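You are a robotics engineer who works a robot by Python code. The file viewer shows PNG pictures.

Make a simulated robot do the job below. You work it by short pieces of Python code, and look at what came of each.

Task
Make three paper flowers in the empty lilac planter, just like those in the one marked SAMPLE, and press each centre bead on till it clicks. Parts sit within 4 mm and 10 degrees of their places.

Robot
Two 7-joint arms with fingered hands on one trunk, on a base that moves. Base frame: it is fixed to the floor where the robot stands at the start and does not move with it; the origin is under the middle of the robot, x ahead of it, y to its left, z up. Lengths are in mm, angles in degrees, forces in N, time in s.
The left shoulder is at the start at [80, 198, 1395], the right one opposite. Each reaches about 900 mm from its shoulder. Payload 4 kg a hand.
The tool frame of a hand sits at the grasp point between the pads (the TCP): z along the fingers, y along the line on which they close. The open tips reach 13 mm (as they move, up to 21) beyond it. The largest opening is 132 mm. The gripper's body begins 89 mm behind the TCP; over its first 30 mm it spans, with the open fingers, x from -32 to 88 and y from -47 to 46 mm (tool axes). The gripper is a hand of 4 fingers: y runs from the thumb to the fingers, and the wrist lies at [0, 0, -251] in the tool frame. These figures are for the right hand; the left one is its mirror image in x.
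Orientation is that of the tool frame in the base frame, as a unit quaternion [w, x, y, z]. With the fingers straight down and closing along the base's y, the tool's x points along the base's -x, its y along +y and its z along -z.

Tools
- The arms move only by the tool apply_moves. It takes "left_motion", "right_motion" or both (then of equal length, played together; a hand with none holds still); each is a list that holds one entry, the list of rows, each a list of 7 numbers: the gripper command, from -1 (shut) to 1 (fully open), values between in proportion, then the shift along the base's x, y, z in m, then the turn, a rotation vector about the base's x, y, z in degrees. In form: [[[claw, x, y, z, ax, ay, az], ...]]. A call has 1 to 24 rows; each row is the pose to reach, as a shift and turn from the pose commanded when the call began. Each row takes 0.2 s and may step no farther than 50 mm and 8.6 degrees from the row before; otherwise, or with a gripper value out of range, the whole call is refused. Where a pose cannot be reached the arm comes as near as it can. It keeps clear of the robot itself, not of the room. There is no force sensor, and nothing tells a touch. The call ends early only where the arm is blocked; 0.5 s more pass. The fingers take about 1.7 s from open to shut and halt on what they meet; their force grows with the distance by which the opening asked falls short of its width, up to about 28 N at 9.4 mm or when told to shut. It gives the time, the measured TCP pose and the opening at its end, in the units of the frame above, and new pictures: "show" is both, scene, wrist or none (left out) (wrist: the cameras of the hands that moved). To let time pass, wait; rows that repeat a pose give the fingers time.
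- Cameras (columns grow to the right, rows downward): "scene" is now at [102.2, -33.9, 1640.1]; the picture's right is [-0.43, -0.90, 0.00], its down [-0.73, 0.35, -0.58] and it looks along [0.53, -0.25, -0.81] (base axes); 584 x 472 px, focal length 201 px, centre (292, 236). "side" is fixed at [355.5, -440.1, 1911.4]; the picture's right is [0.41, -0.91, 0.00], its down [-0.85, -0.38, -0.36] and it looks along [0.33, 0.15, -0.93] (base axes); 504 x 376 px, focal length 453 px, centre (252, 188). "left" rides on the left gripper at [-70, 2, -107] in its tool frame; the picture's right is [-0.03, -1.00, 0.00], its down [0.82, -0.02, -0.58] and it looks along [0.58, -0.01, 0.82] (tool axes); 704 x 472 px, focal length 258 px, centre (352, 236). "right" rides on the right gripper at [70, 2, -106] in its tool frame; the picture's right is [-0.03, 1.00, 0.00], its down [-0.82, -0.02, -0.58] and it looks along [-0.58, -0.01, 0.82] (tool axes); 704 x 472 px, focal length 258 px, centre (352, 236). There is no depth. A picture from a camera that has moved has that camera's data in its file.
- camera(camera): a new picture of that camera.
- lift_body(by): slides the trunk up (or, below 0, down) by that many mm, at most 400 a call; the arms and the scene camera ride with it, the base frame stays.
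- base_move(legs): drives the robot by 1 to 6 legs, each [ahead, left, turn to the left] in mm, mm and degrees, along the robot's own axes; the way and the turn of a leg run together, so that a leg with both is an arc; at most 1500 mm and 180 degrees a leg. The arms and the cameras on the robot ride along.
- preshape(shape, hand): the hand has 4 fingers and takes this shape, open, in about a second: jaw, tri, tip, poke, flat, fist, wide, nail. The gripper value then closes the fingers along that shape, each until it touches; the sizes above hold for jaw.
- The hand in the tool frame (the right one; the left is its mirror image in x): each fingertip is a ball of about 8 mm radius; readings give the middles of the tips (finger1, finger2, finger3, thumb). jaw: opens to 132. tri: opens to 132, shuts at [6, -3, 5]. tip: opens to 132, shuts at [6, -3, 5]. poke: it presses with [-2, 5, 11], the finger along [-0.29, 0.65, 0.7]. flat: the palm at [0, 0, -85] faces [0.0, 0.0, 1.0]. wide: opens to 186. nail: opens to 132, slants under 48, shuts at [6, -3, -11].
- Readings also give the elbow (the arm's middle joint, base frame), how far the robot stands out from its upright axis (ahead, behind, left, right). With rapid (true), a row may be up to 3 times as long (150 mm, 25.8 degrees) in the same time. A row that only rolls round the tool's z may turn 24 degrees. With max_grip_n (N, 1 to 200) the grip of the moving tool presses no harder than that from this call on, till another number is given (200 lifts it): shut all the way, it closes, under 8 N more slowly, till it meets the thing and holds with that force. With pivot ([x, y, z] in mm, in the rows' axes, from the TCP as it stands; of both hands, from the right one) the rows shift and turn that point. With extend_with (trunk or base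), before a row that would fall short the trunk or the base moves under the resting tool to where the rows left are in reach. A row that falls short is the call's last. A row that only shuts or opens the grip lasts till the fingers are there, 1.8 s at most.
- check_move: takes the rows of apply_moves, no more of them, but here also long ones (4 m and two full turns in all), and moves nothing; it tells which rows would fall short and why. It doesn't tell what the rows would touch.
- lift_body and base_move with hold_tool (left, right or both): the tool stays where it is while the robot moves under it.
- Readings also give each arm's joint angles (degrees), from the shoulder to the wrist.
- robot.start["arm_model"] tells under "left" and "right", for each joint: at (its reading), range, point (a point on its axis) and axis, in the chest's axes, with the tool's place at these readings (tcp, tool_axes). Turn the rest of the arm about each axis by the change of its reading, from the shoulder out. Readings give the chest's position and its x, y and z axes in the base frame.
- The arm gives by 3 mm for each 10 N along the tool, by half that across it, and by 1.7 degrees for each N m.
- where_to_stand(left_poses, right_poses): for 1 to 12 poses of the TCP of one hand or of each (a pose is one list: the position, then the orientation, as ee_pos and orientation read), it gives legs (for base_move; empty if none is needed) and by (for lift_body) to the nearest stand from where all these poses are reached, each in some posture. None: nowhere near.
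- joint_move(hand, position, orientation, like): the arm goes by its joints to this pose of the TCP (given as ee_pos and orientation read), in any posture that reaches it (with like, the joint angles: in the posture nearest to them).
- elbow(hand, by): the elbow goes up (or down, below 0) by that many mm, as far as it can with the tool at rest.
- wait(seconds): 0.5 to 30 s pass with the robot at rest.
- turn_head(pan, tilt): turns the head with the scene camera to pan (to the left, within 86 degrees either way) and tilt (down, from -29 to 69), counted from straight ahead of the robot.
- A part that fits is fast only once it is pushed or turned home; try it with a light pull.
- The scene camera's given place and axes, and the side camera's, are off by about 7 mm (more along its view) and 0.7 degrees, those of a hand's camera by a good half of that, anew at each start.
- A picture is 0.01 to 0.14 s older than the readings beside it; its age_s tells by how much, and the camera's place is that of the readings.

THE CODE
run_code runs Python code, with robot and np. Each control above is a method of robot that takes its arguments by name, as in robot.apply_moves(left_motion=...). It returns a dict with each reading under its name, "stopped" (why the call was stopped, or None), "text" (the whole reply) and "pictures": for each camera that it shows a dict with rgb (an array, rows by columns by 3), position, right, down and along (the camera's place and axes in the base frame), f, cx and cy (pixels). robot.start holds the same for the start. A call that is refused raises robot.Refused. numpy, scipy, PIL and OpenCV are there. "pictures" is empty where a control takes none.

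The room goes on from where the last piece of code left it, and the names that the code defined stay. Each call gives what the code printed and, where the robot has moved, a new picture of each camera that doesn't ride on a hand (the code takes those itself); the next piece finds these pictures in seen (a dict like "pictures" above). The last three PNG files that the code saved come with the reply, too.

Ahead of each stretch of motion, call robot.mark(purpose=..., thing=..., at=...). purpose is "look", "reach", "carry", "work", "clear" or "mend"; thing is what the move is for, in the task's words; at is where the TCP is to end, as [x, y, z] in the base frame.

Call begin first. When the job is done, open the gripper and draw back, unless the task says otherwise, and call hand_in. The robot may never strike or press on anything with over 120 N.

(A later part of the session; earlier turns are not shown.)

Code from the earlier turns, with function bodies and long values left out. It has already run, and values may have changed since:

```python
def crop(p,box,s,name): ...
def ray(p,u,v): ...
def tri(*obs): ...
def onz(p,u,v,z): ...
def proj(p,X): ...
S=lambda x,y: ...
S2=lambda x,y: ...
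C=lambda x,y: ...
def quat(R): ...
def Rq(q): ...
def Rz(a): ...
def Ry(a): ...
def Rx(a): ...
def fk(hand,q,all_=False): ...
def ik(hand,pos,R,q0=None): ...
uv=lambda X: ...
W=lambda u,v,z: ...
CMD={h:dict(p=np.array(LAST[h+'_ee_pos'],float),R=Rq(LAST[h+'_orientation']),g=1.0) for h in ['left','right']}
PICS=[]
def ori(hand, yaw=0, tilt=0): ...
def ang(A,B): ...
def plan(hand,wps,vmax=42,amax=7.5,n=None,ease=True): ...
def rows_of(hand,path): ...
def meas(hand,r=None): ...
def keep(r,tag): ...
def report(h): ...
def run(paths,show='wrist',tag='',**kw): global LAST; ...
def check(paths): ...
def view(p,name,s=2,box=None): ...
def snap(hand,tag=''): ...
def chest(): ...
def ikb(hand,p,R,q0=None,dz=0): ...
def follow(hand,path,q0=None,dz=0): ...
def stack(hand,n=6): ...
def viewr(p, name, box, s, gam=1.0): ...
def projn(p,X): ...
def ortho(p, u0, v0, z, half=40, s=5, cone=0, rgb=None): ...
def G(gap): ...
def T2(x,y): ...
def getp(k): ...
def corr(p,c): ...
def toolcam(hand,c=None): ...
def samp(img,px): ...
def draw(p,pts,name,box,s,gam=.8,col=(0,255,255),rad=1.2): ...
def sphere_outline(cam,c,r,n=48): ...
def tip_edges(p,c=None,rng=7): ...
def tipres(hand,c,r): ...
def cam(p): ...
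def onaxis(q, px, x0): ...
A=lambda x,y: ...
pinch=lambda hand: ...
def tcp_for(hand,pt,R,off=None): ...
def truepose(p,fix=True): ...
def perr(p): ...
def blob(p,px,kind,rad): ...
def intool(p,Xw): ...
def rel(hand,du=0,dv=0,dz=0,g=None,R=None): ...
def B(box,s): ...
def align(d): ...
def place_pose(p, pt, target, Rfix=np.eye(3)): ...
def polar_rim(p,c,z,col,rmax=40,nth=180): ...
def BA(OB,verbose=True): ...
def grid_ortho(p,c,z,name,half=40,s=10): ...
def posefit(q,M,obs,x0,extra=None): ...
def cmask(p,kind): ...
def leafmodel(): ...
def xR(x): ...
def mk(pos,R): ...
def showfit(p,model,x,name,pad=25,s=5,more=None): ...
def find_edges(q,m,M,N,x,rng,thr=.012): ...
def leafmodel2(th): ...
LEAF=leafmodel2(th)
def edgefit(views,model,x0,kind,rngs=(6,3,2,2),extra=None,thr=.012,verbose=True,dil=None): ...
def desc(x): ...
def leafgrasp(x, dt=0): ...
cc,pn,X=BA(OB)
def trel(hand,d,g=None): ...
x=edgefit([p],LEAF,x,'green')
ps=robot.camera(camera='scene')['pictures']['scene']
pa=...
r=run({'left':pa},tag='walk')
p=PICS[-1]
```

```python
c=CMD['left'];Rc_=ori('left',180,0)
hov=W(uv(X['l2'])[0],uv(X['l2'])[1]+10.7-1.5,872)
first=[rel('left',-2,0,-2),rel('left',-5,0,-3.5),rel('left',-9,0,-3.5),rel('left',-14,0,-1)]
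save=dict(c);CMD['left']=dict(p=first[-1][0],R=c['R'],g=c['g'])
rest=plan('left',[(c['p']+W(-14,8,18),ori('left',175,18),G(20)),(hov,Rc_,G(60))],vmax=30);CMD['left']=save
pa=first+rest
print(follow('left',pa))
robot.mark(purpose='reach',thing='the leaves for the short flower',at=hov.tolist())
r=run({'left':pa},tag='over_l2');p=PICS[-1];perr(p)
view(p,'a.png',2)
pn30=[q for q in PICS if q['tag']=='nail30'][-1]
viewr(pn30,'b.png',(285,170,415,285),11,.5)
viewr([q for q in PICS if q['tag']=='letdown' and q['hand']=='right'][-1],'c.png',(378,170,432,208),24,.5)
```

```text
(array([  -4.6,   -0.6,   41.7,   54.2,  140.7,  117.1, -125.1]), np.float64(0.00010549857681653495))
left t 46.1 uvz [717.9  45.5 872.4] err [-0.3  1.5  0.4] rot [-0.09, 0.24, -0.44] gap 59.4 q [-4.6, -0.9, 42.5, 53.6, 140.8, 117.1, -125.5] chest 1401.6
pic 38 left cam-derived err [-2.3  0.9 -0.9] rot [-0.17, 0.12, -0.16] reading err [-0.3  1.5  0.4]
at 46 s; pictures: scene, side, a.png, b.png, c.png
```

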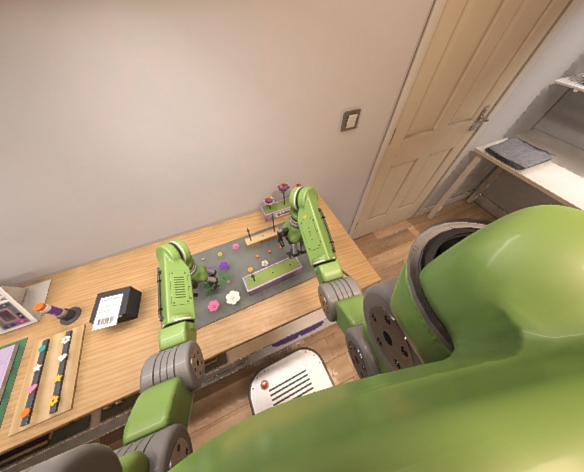

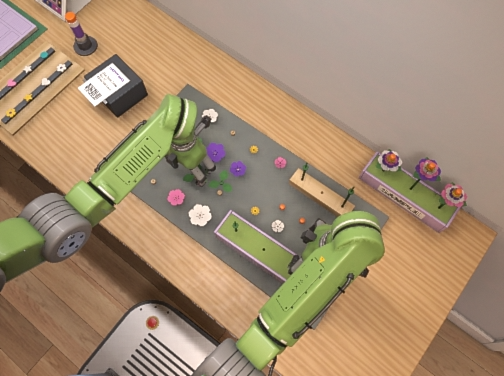

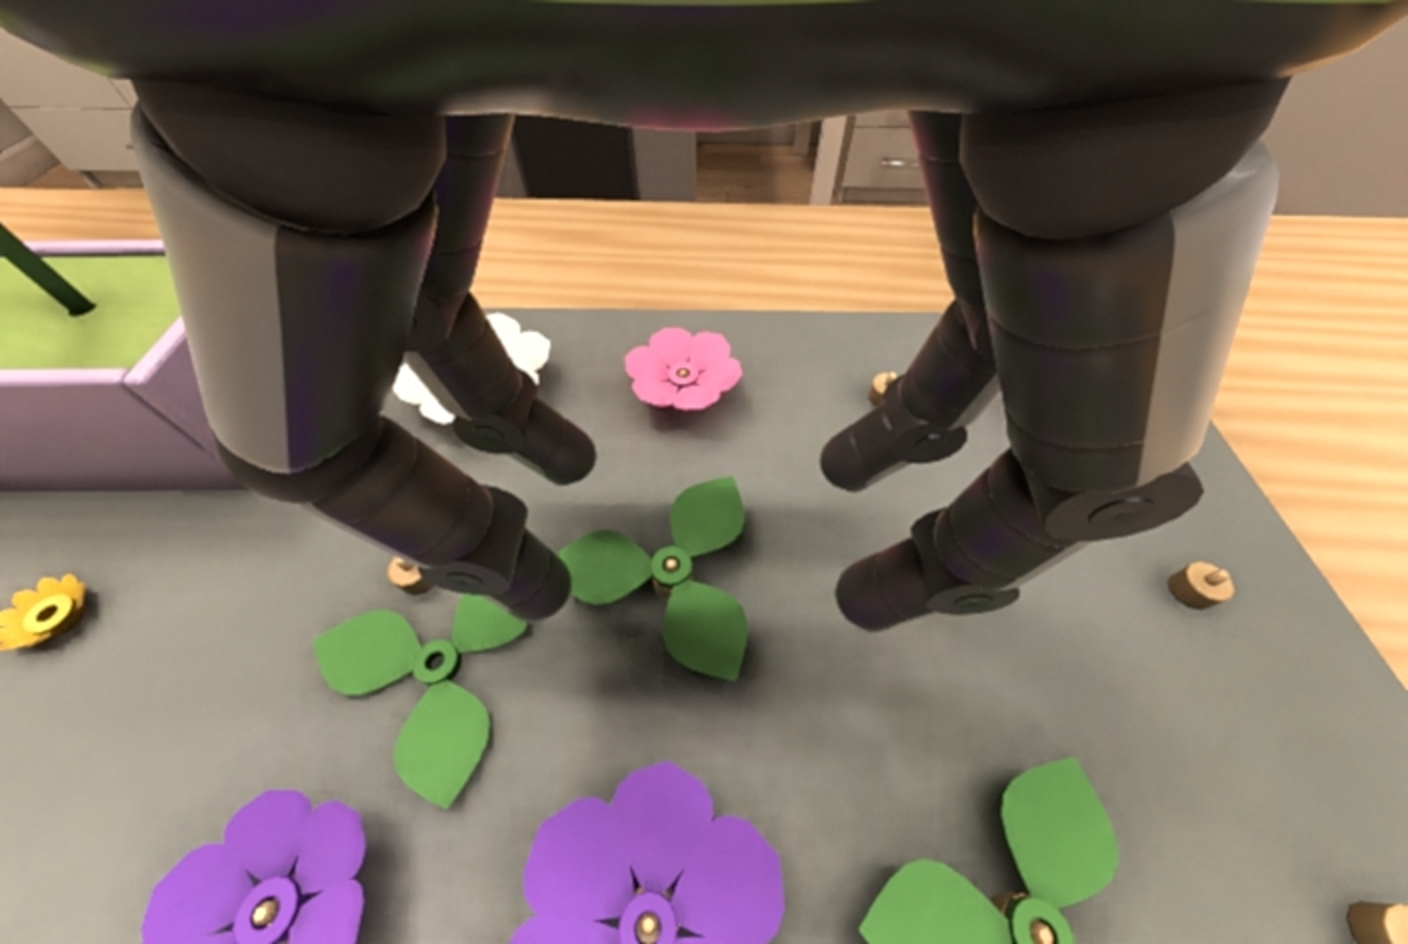

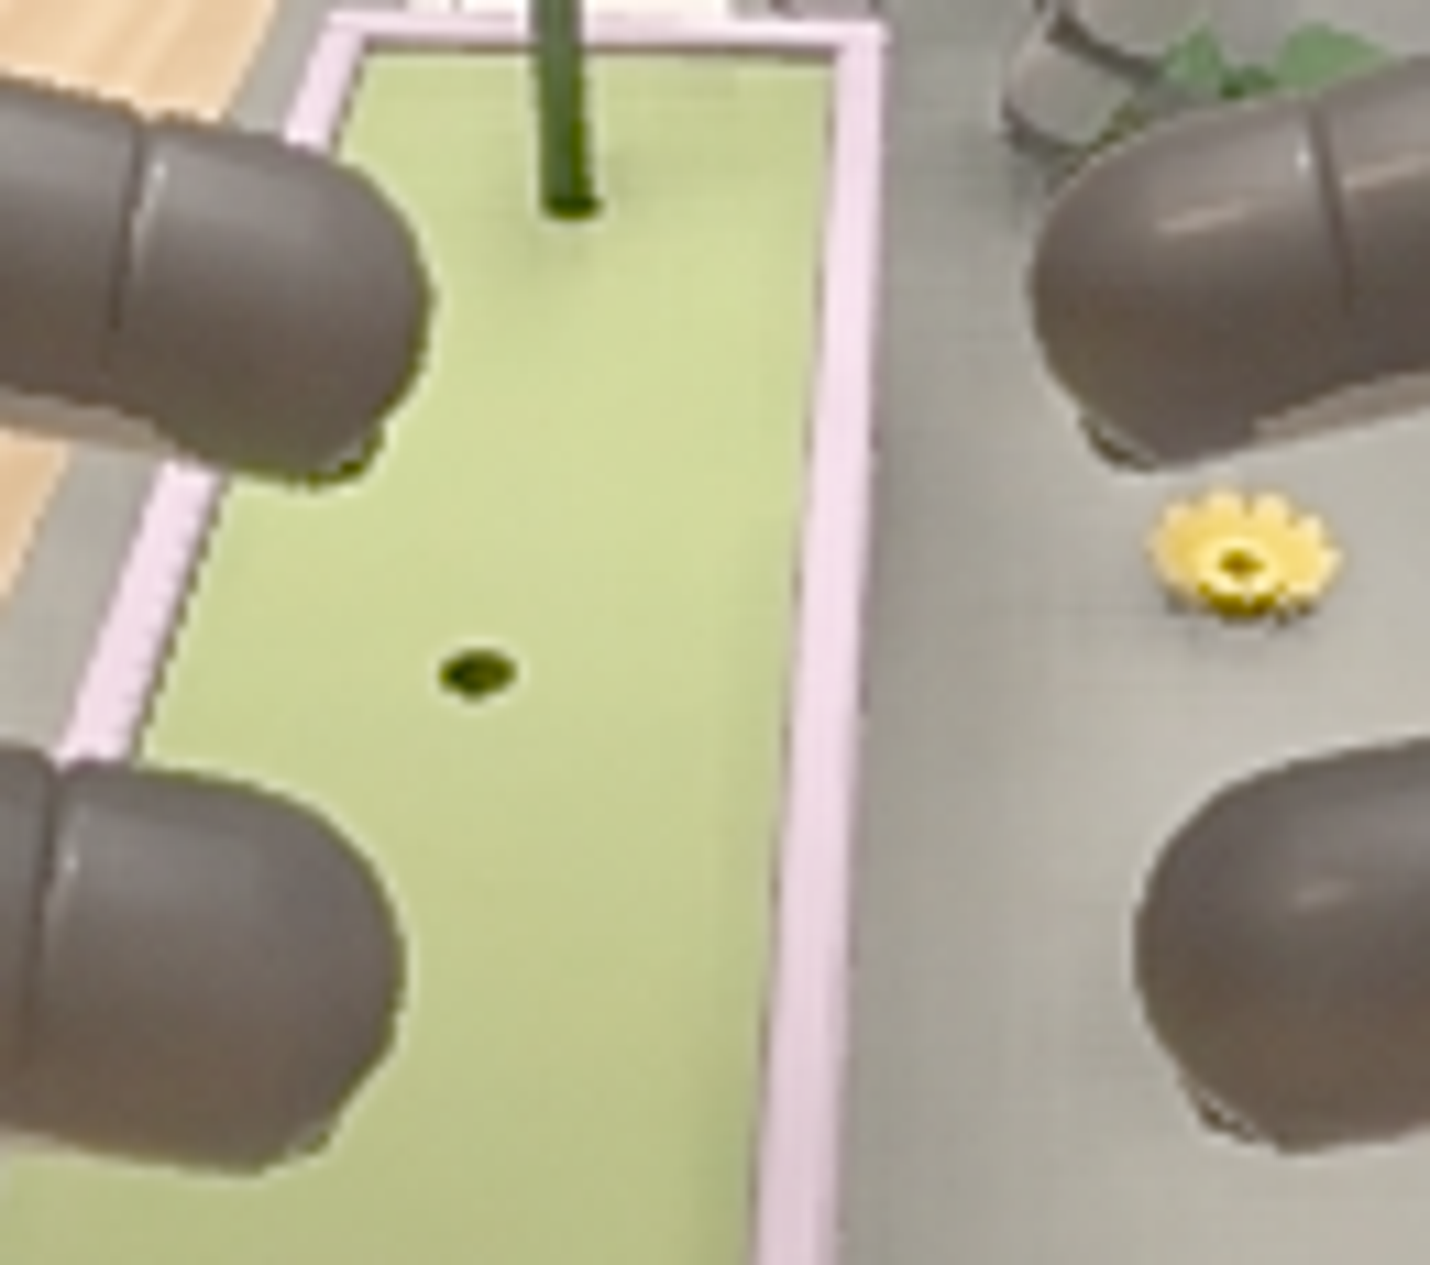

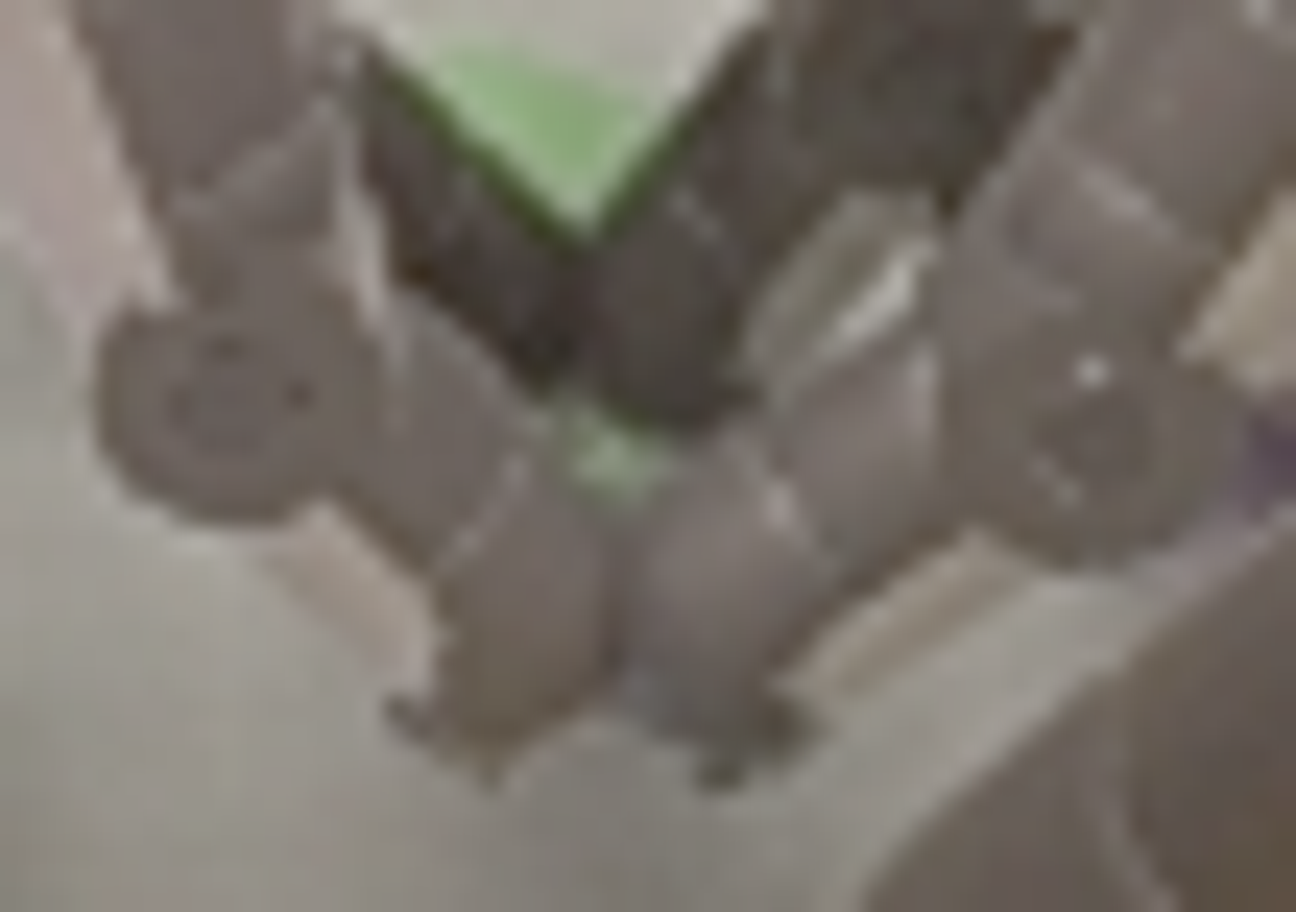

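```python
robot.mark(purpose='reach',thing='the leaves for the short flower',at=W(718,45,845).tolist())
r=robot.preshape(shape='nail',hand='left');LAST=r;CMD['left']['g']=1.
pa=[rel('left',.3,-.3,-6,G(90)),rel('left',.5,-.4,-14,G(55)),rel('left',.5,-.5,-22,G(32)),rel('left',.5,-.5,-27,G(27)),rel('left',.5,-.5,-27,G(27))]
r=run({'left':pa},tag='pre_l2');p=PICS[-1];perr(p);print(r['left_fingertips'])
x=edgefit([p],LEAF,mk(X['l2'],Rz(-103)),'green');showfit(p,LEAF,x,'a.png',pad=60,s=4)
print('hub in tool',intool(p,x[:3]),'by ray',intool(p,X['l2']))
XL3=edgefit([PICS[38]],LEAF,mk(onz(cam(38),*T2(435,661),831),Rz(-13+12)),'green',rngs=(14,8,4,2,2));showfit(PICS[38],LEAF,XL3,'b.png')
```

```text
left t 48.6 uvz [717.4  45.6 844.5] err [-1.2  2.1 -0.5] rot [-0.09, 0.24, -0.44] gap 57.1 q [-4.5, 1.2, 38.0, 52.0, 144.0, 111.2, -122.3] chest 1401.6
pic 39 left cam-derived err [-0.4  1.   0.4] rot [0.0, 0.15, -0.33] reading err [-1.2  2.1 -0.5]
[[-18.0, 30.3, -9.7], [18.7, 30.4, -10.3], [18.5, -29.6, -9.9], [-19.9, -41.6, 2.1]]
fit n [172] med 0.42 hub [717.9  35.  840.3] lean u,v [1.1, 1.6] yaw -89.6
hub in tool [ 0.3 -9.5  5. ] by ray [ 0.  -9.7  6.4]
fit n [146] med 0.22 hub [742.4 -28.5 831.1] lean u,v [0.2, 1.4] yaw 22.4
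at 49 s; pictures: scene, side, a.png, b.png
```

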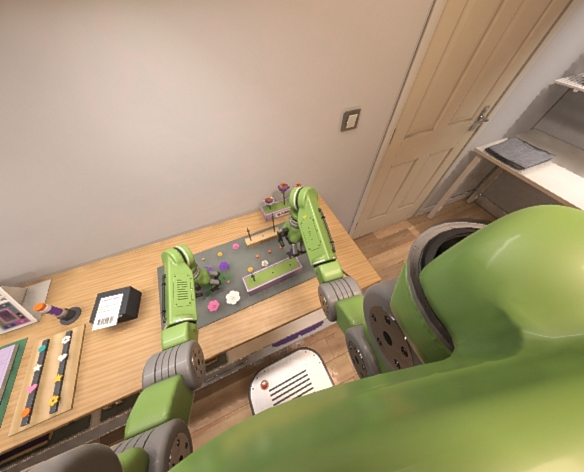

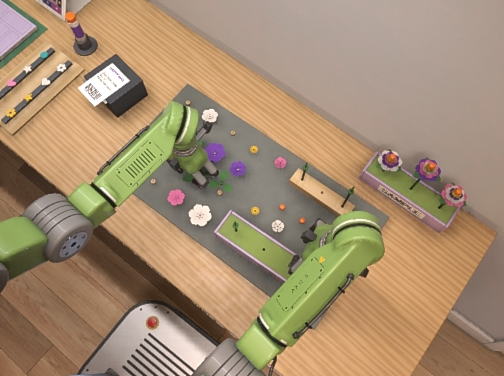

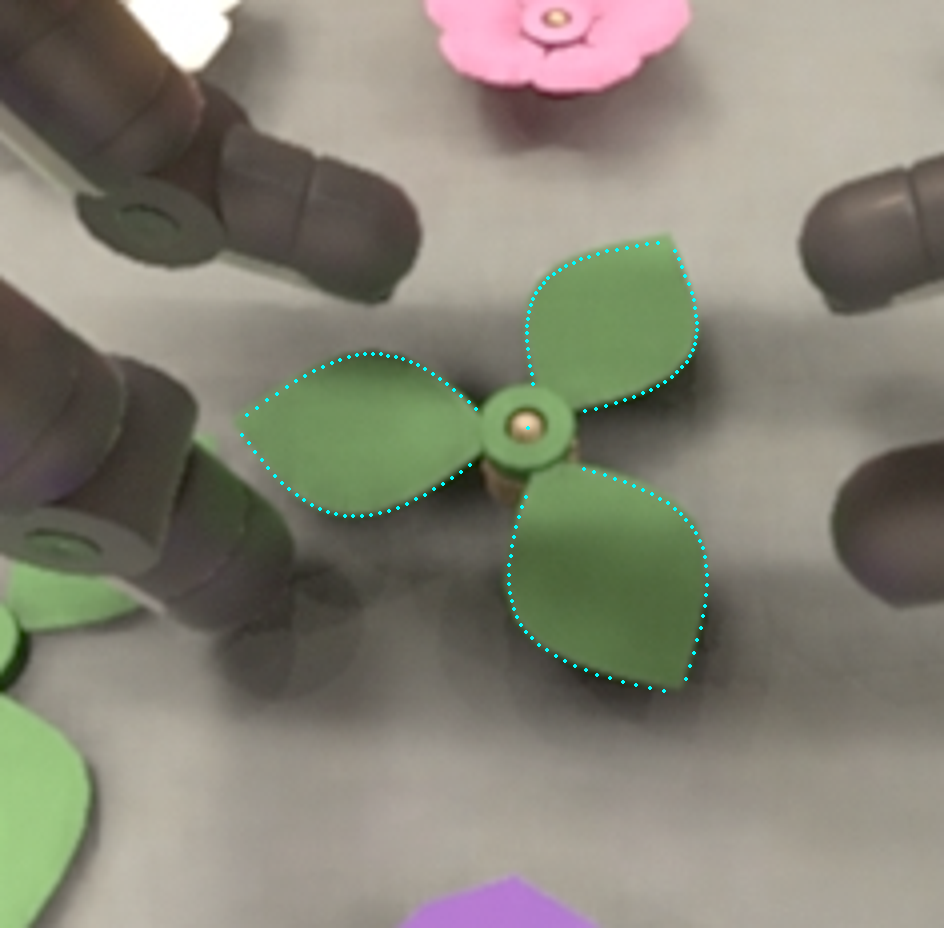

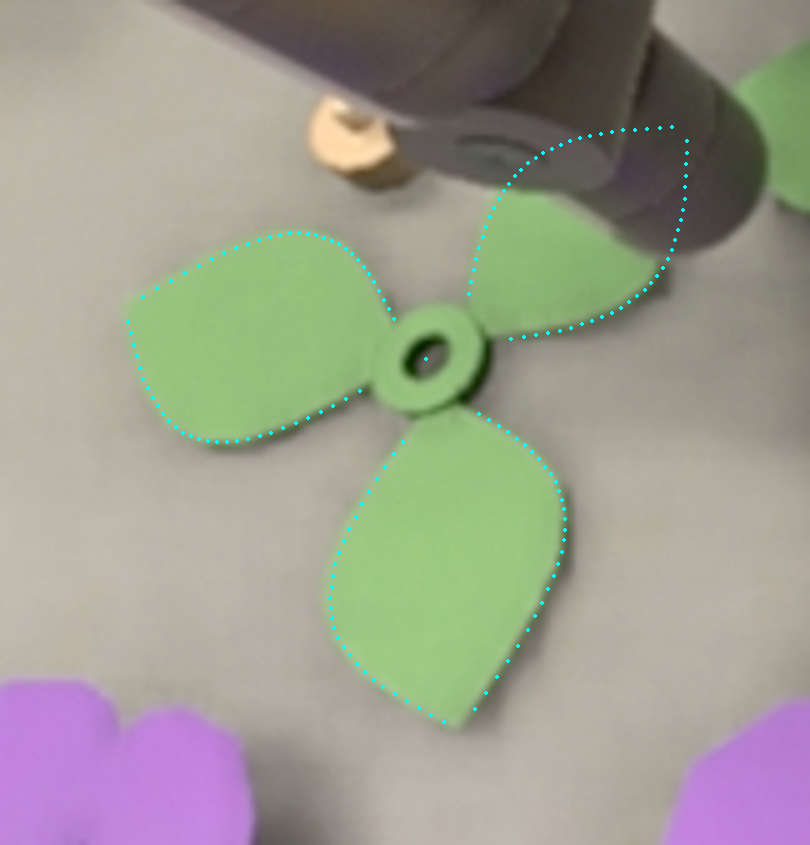

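```python
p=snap('left','pre_l2b');x=edgefit([p],LEAF,x,'green');showfit(p,LEAF,x,'a.png',pad=60,s=4)
print('hub in tool',intool(p,x[:3]),'by ray',intool(p,X['l2']))
r=check({'left':[rel('left',0,0,-12)]})
```

```text
fit n [149] med 0.49 hub [718.3  34.9 841.1] lean u,v [0.2, 0.6] yaw -89.9
hub in tool [-0.1 -9.6  4.2] by ray [ 0.  -9.7  6.4]
1 rows: every row is in reach
left fingertips at the last pose, as now bent (base frame): [[732.0, -101.0, 843.0], [697.0, -93.0, 844.0], [687.0, -136.0, 843.0], [723.0, -148.0, 844.0]]
at 49 s; pictures: scene, side, a.png
```

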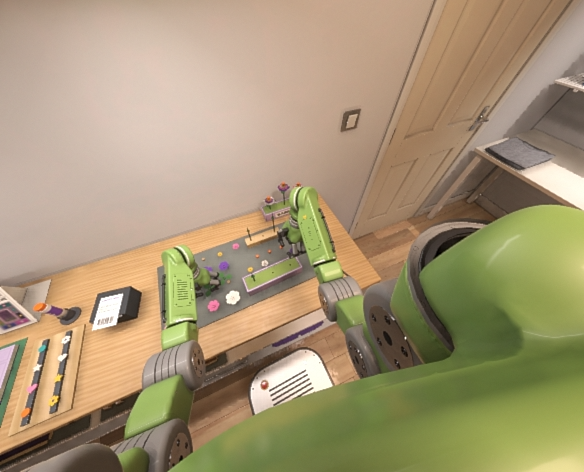

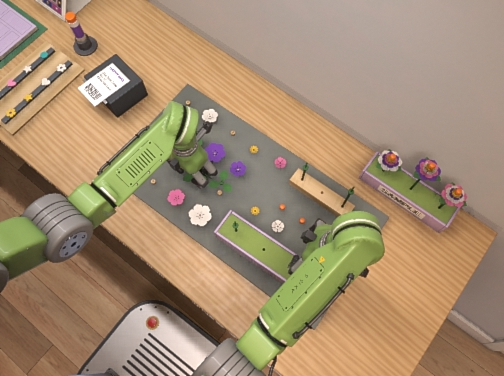

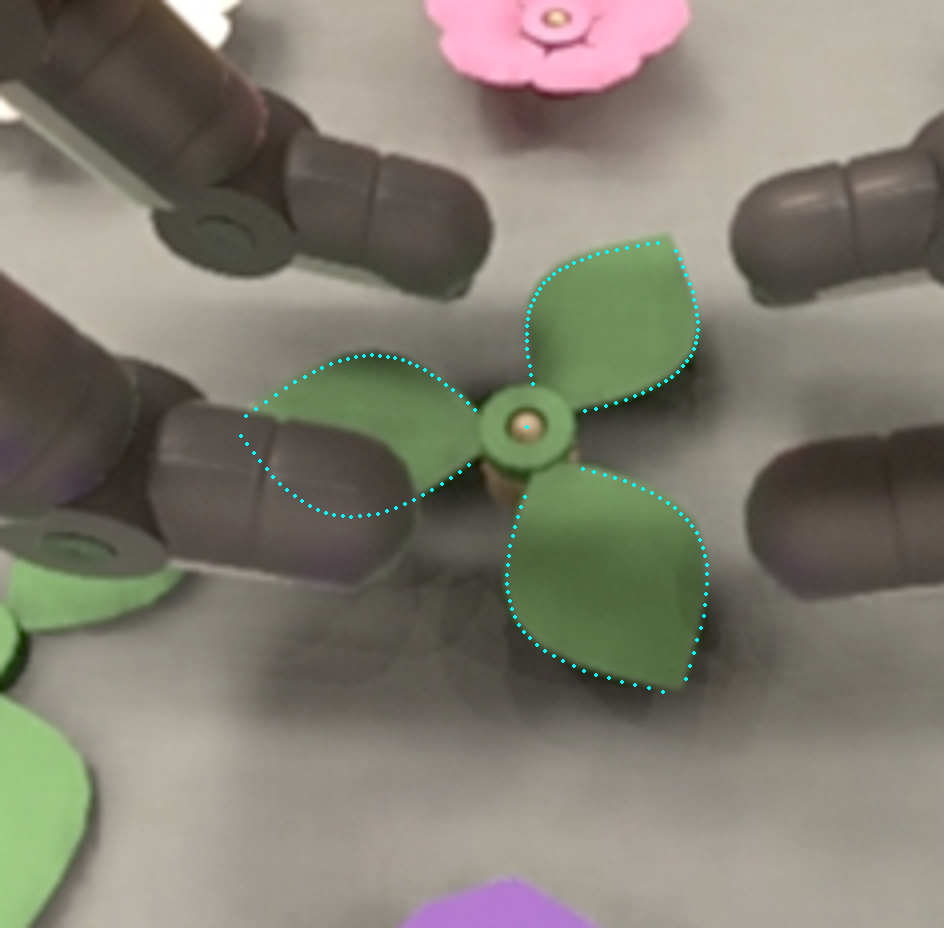

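```python
hub=intool(p,X['l2']);hub[2]=5.7
# want: side leaves centred (hub at y=-10.7), their edges 6 mm past the ball centres
d=np.array([hub[0]-0,hub[1]+10.7,(hub[2]+2.0)-(-10.8+6)]);print(d)
pa=[trel('left',d*k) for k in(.4,.75,1)]
robot.mark(purpose='reach',thing='the leaves for the short flower',at=pa[-1][0].tolist())
r=run({'left':pa},tag='at_l2',max_grip_n=8);p=PICS[-1];perr(p);print(r['left_fingertips'])
x=edgefit([p],LEAF,x,'green');showfit(p,LEAF,x,'a.png',pad=50,s=4)
print('hub in tool',intool(p,x[:3]),'by ray',intool(p,X['l2']))
p2=snap('right','at_l2');viewr(p2,'b.png',(345,110,435,180),12,.6)
```

```text
[ 0.   1.  12.5]
left t 50.0 uvz [718.5  44.5 833.6] err [-0.1  0.1  1.1] rot [-0.09, 0.24, -0.44] gap 28.3 q [-4.5, 1.9, 36.3, 51.4, 145.1, 108.9, -121.3] chest 1401.6
pic 41 left cam-derived err [-2.9  1.   0.4] rot [-0.15, 0.25, -0.2] reading err [-0.1  0.1  1.1]
[[-18.5, 21.9, -9.6], [16.9, 23.2, -11.1], [18.2, -22.3, -10.6], [-19.4, -20.0, -10.7]]
fit n [140] med 0.44 hub [717.1  35.1 840.5] lean u,v [-0.6, 0.5] yaw -89.8
hub in tool [ -1.4 -10.4  -7.6] by ray [ -2.5 -10.7  -6. ]
at 50 s; pictures: scene, side, a.png, b.png
```

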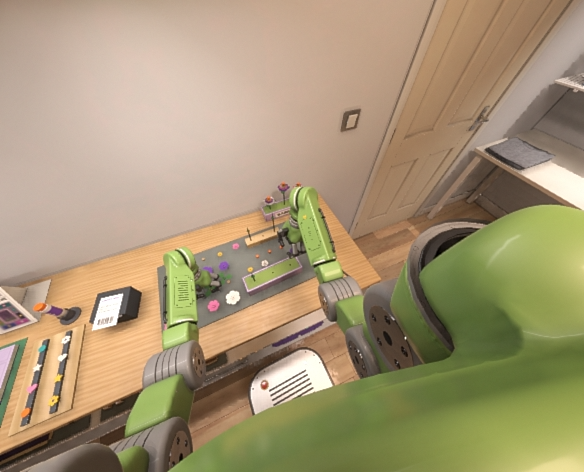

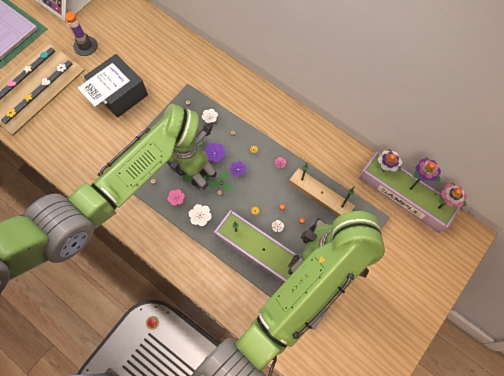

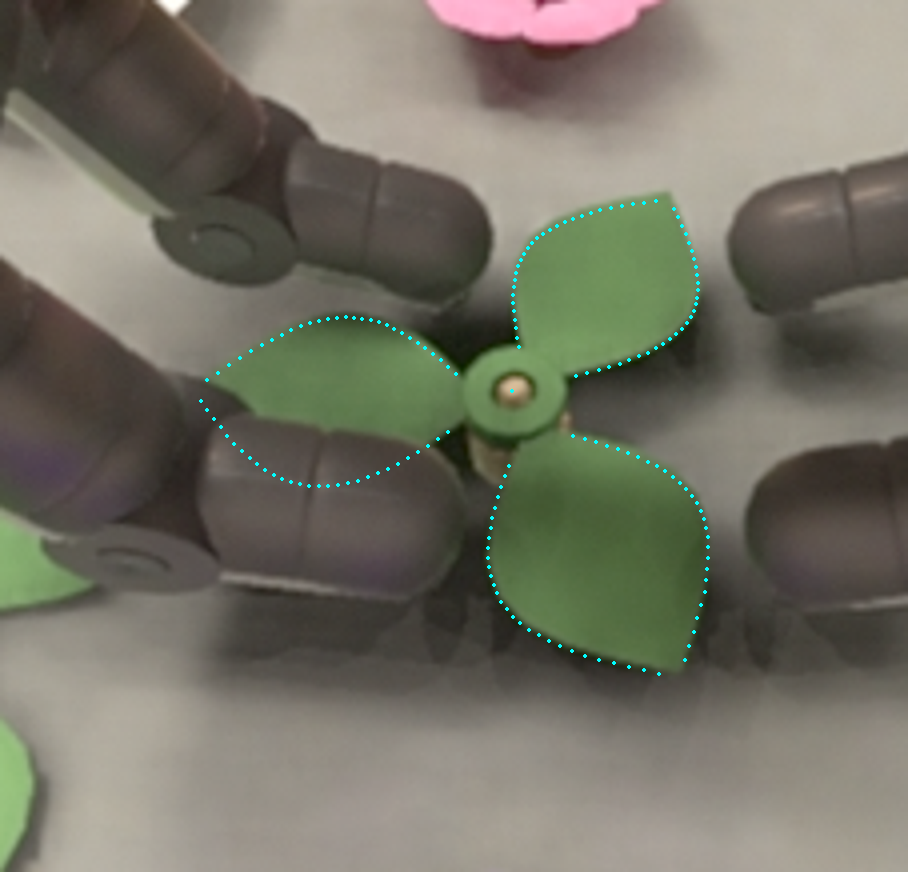

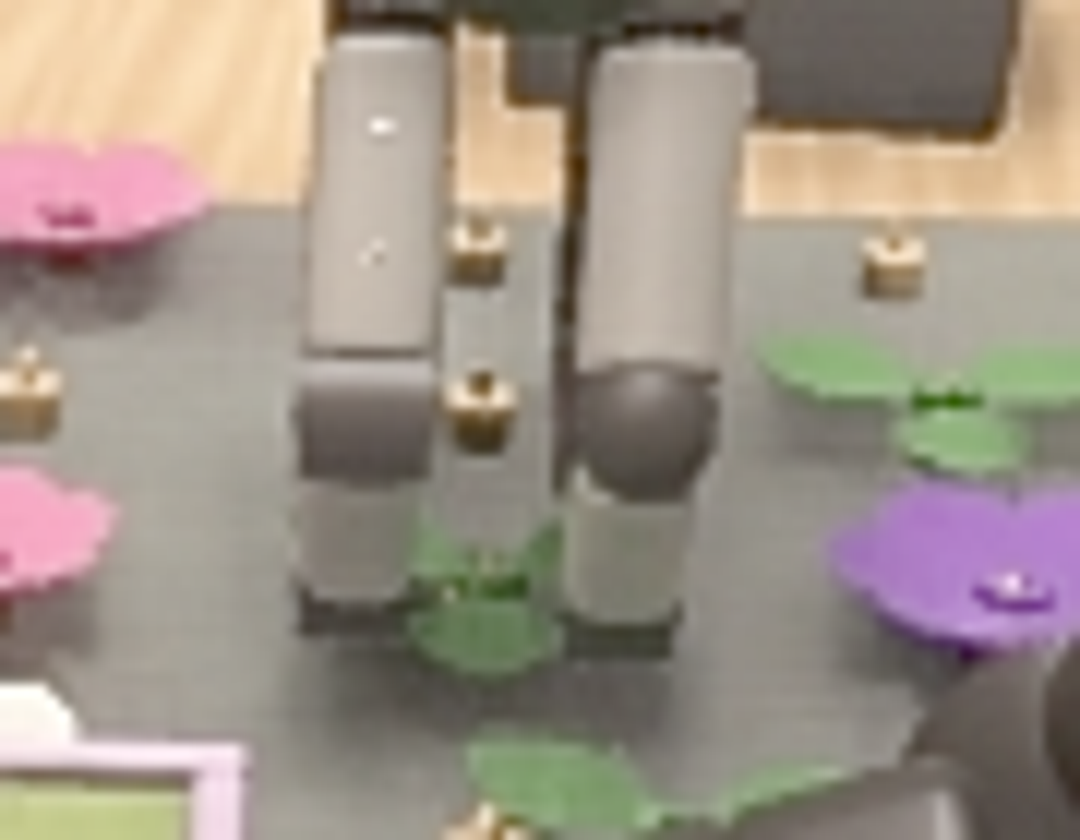

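```python
pa=[trel('left',(-.5,0,0),G(g)) for g in(23,19,16,13,13)]
robot.mark(purpose='reach',thing='the leaves for the short flower',at=pa[-1][0].tolist())
r=run({'left':pa},tag='grip_l2',max_grip_n=4);p=snap('left','grip_l2');print(r['left_fingertips'])
x=edgefit([p],LEAF,x,'green');showfit(p,LEAF,x,'a.png',pad=50,s=4)
print('hub in tool',intool(p,x[:3]));viewr(p,'b.png',(260,180,440,340),7,.6)
```

```text
left t 52.3 uvz [718.6  44.5 834.2] err [-0.5  0.1  1.7] rot [-0.1, 0.13, -0.44] gap 15.5 q [-4.5, 2.1, 36.1, 51.2, 145.2, 108.7, -121.2] chest 1401.6
[[-18.6, 12.7, -12.1], [18.7, 13.8, -12.0], [18.3, -14.1, -12.6], [-19.4, -15.6, -12.2]]
fit n [114] med 0.53 hub [717.2  35.9 839.6] lean u,v [1.1, 4.3] yaw -92.1
hub in tool [ 0.3 -8.4 -6.5]
at 52 s; pictures: scene, side, a.png, b.png
```

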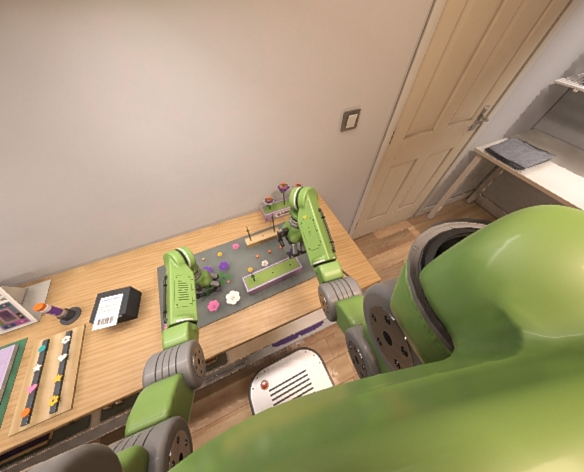

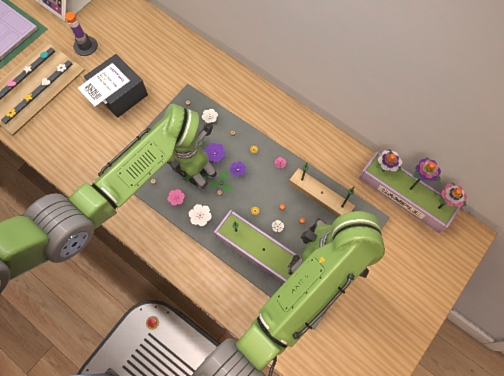

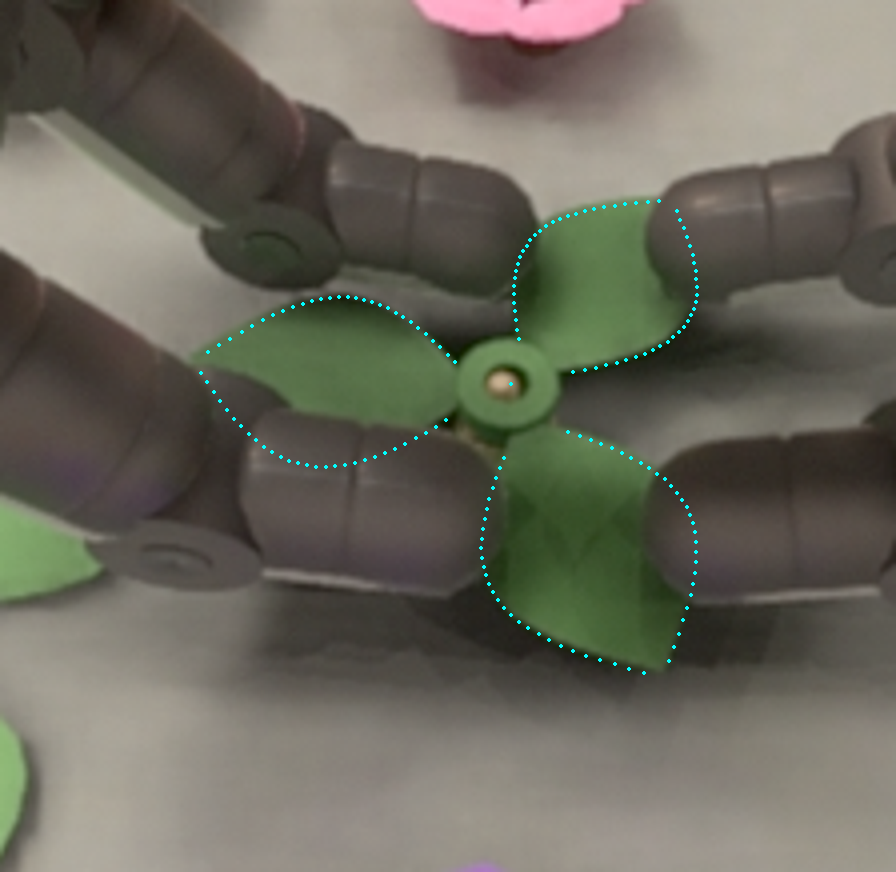

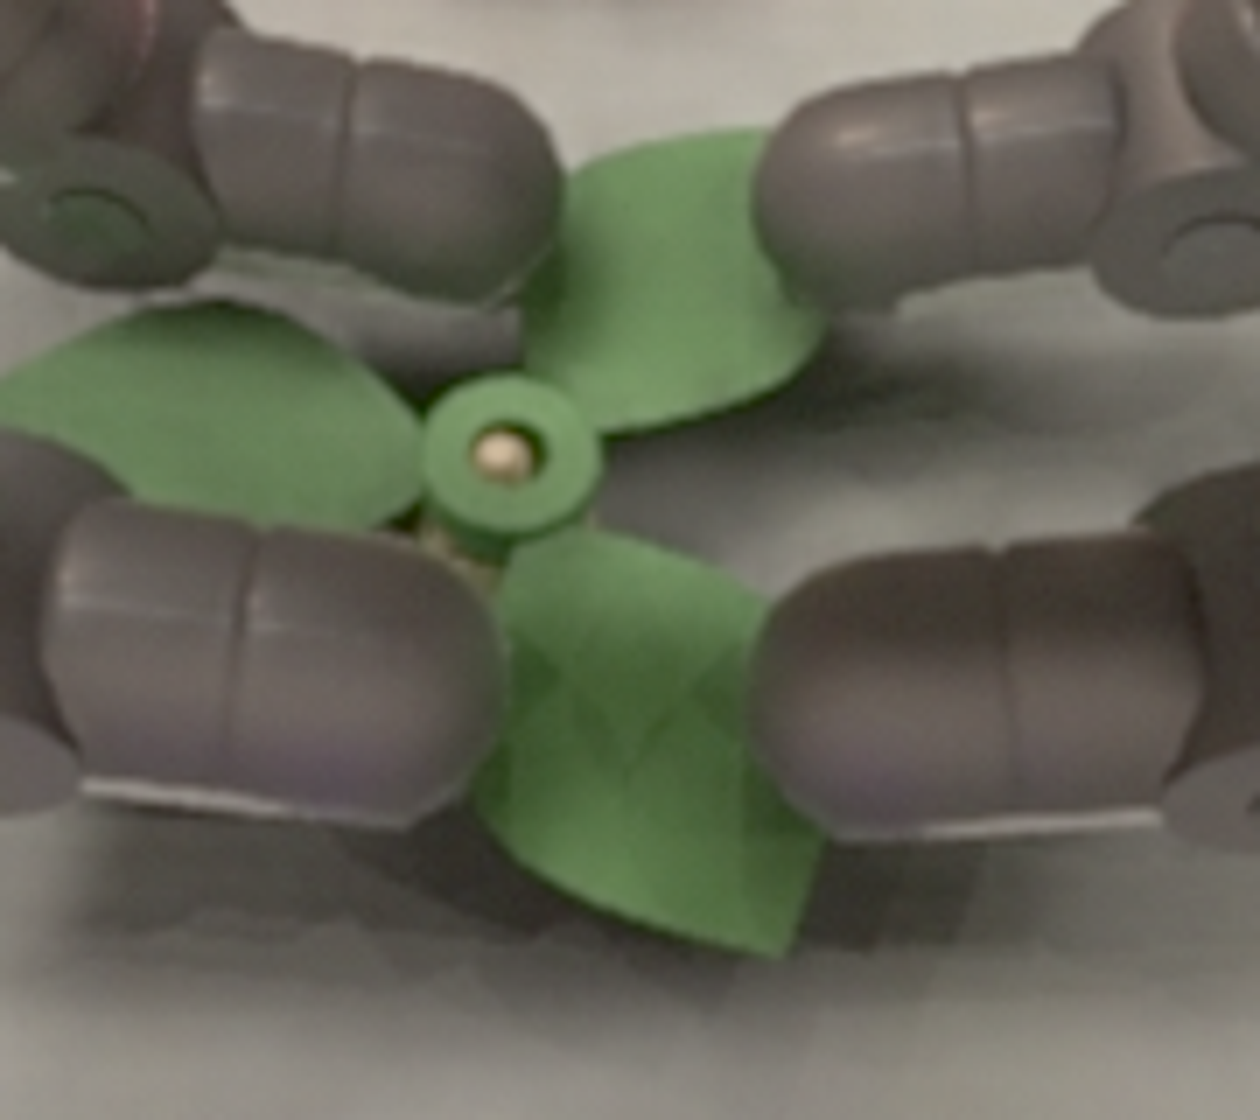

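```python
pa=[trel('left',(0,0,0),G(24)),trel('left',(0,0,0),G(24)),trel('left',(0,.6,1.6),G(24)),trel('left',(0,.8,3.0),G(24))]+[trel('left',(0,.8,3.0),G(g)) for g in(21,18,15,13,13)]
robot.mark(purpose='reach',thing='the leaves for the short flower',at=pa[-1][0].tolist())
r=run({'left':pa},tag='grip_l2');p=snap('left','grip_l2');print(r['left_fingertips'])
x=edgefit([p],LEAF,x,'green')
print('hub in tool',intool(p,x[:3]));viewr(p,'b.png',(260,180,440,340),7,.6)
```

```text
left t 55.3 uvz [718.1  45.5 830.1] err [-1.   0.3  0.6] rot [-0.09, 0.24, -0.44] gap 20.7 q [-4.4, 2.4, 35.6, 50.9, 145.6, 108.0, -120.9] chest 1401.6
[[-18.3, 17.0, -12.1], [17.8, 17.2, -11.6], [16.8, -17.4, -12.5], [-18.7, -17.1, -10.1]]
fit n [134] med 0.45 hub [717.1  35.9 839.5] lean u,v [2.9, -1.0] yaw -90.2
hub in tool [ 1.3 -9.7 -8.4]
at 55 s; pictures: scene, side, b.png
```

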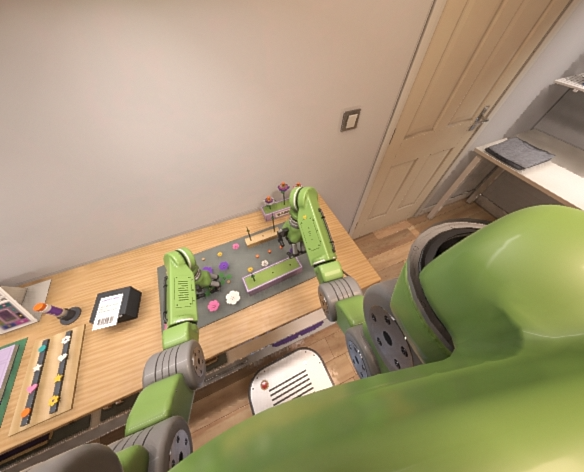

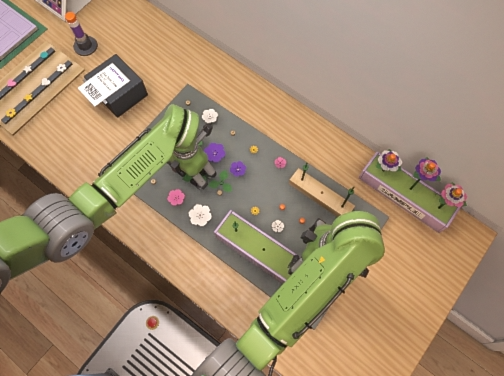

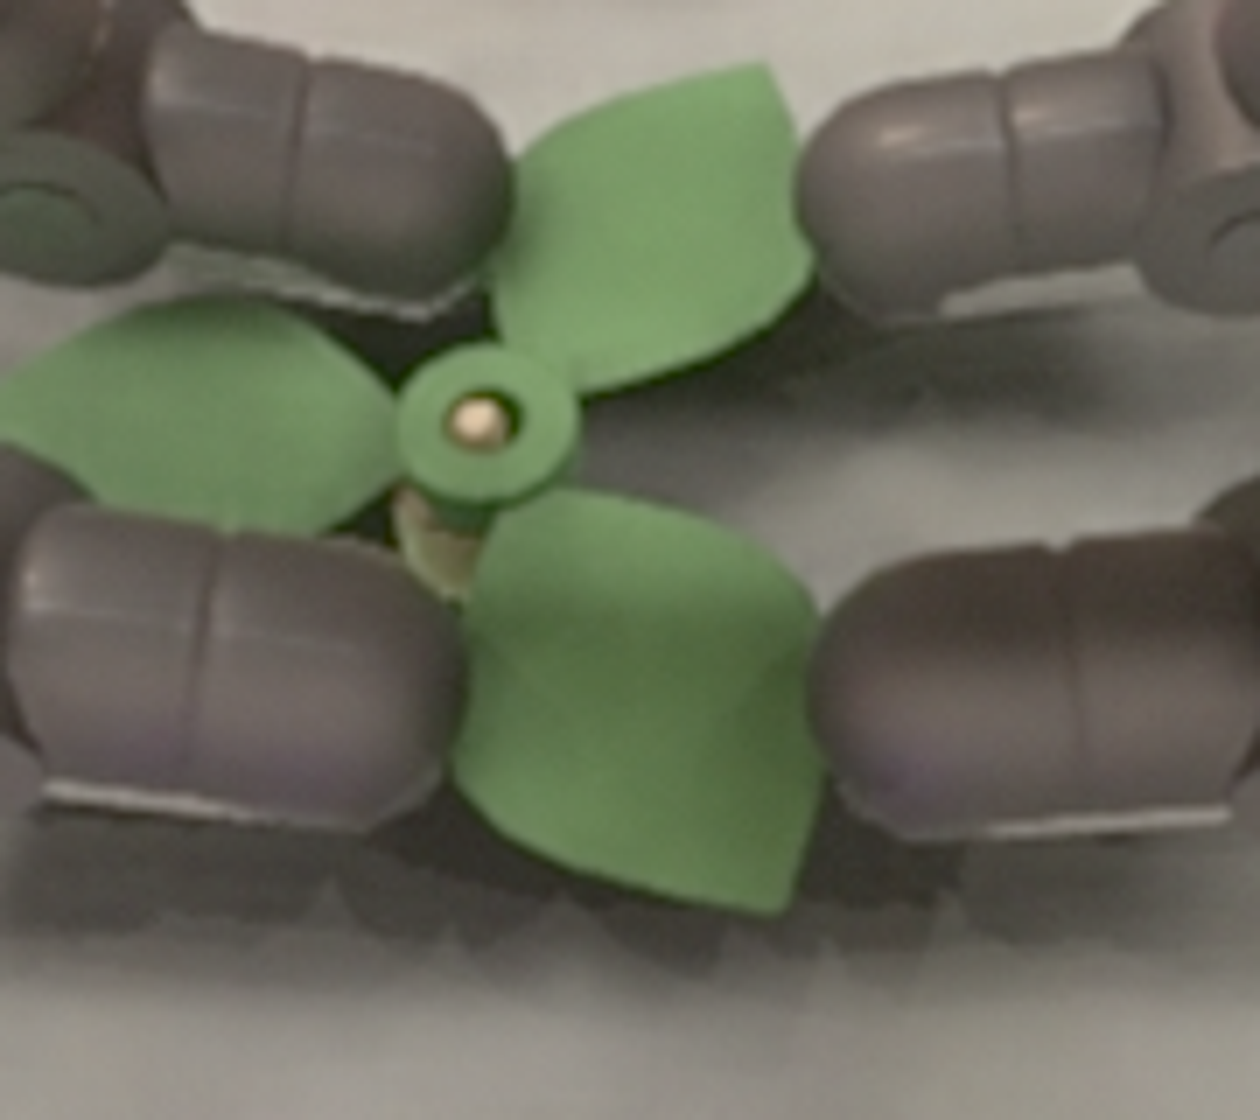

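```python
pa=[rel('left',0,0,z) for z in(1,2,3.2,4.6,6.5,9,12)]
robot.mark(purpose='carry',thing='the leaves for the short flower',at=pa[-1][0].tolist())
r=run({'left':pa},tag='up_l2');p=snap('left','up_l2');print(r['left_fingertips'])
x=edgefit([p],LEAF,np.r_[x[:3]+W(0,0,9),x[3:]],'green',rngs=(10,6,3,2,2))
print('hub in tool',intool(p,x[:3]));viewr(p,'b.png',(260,180,440,340),7,.6);showfit(p,LEAF,x,'a.png',pad=50,s=4)
```

```text
left t 57.2 uvz [718.   44.6 841.5] err [-1.2 -0.6  0. ] rot [-0.1, 0.13, -0.44] gap 13.7 q [-4.5, 1.3, 37.5, 51.9, 144.3, 110.5, -122.1] chest 1401.6
[[-18.2, 13.0, -11.7], [18.5, 12.1, -12.1], [17.8, -13.3, -12.6], [-19.0, -13.5, -11.9]]
fit n [115] med 0.46 hub [717.6  36.5 848.4] lean u,v [-0.3, -39.3] yaw -89.2
hub in tool [-0.7 -9.4 -7.7]
at 57 s; pictures: scene, side, b.png, a.png
```

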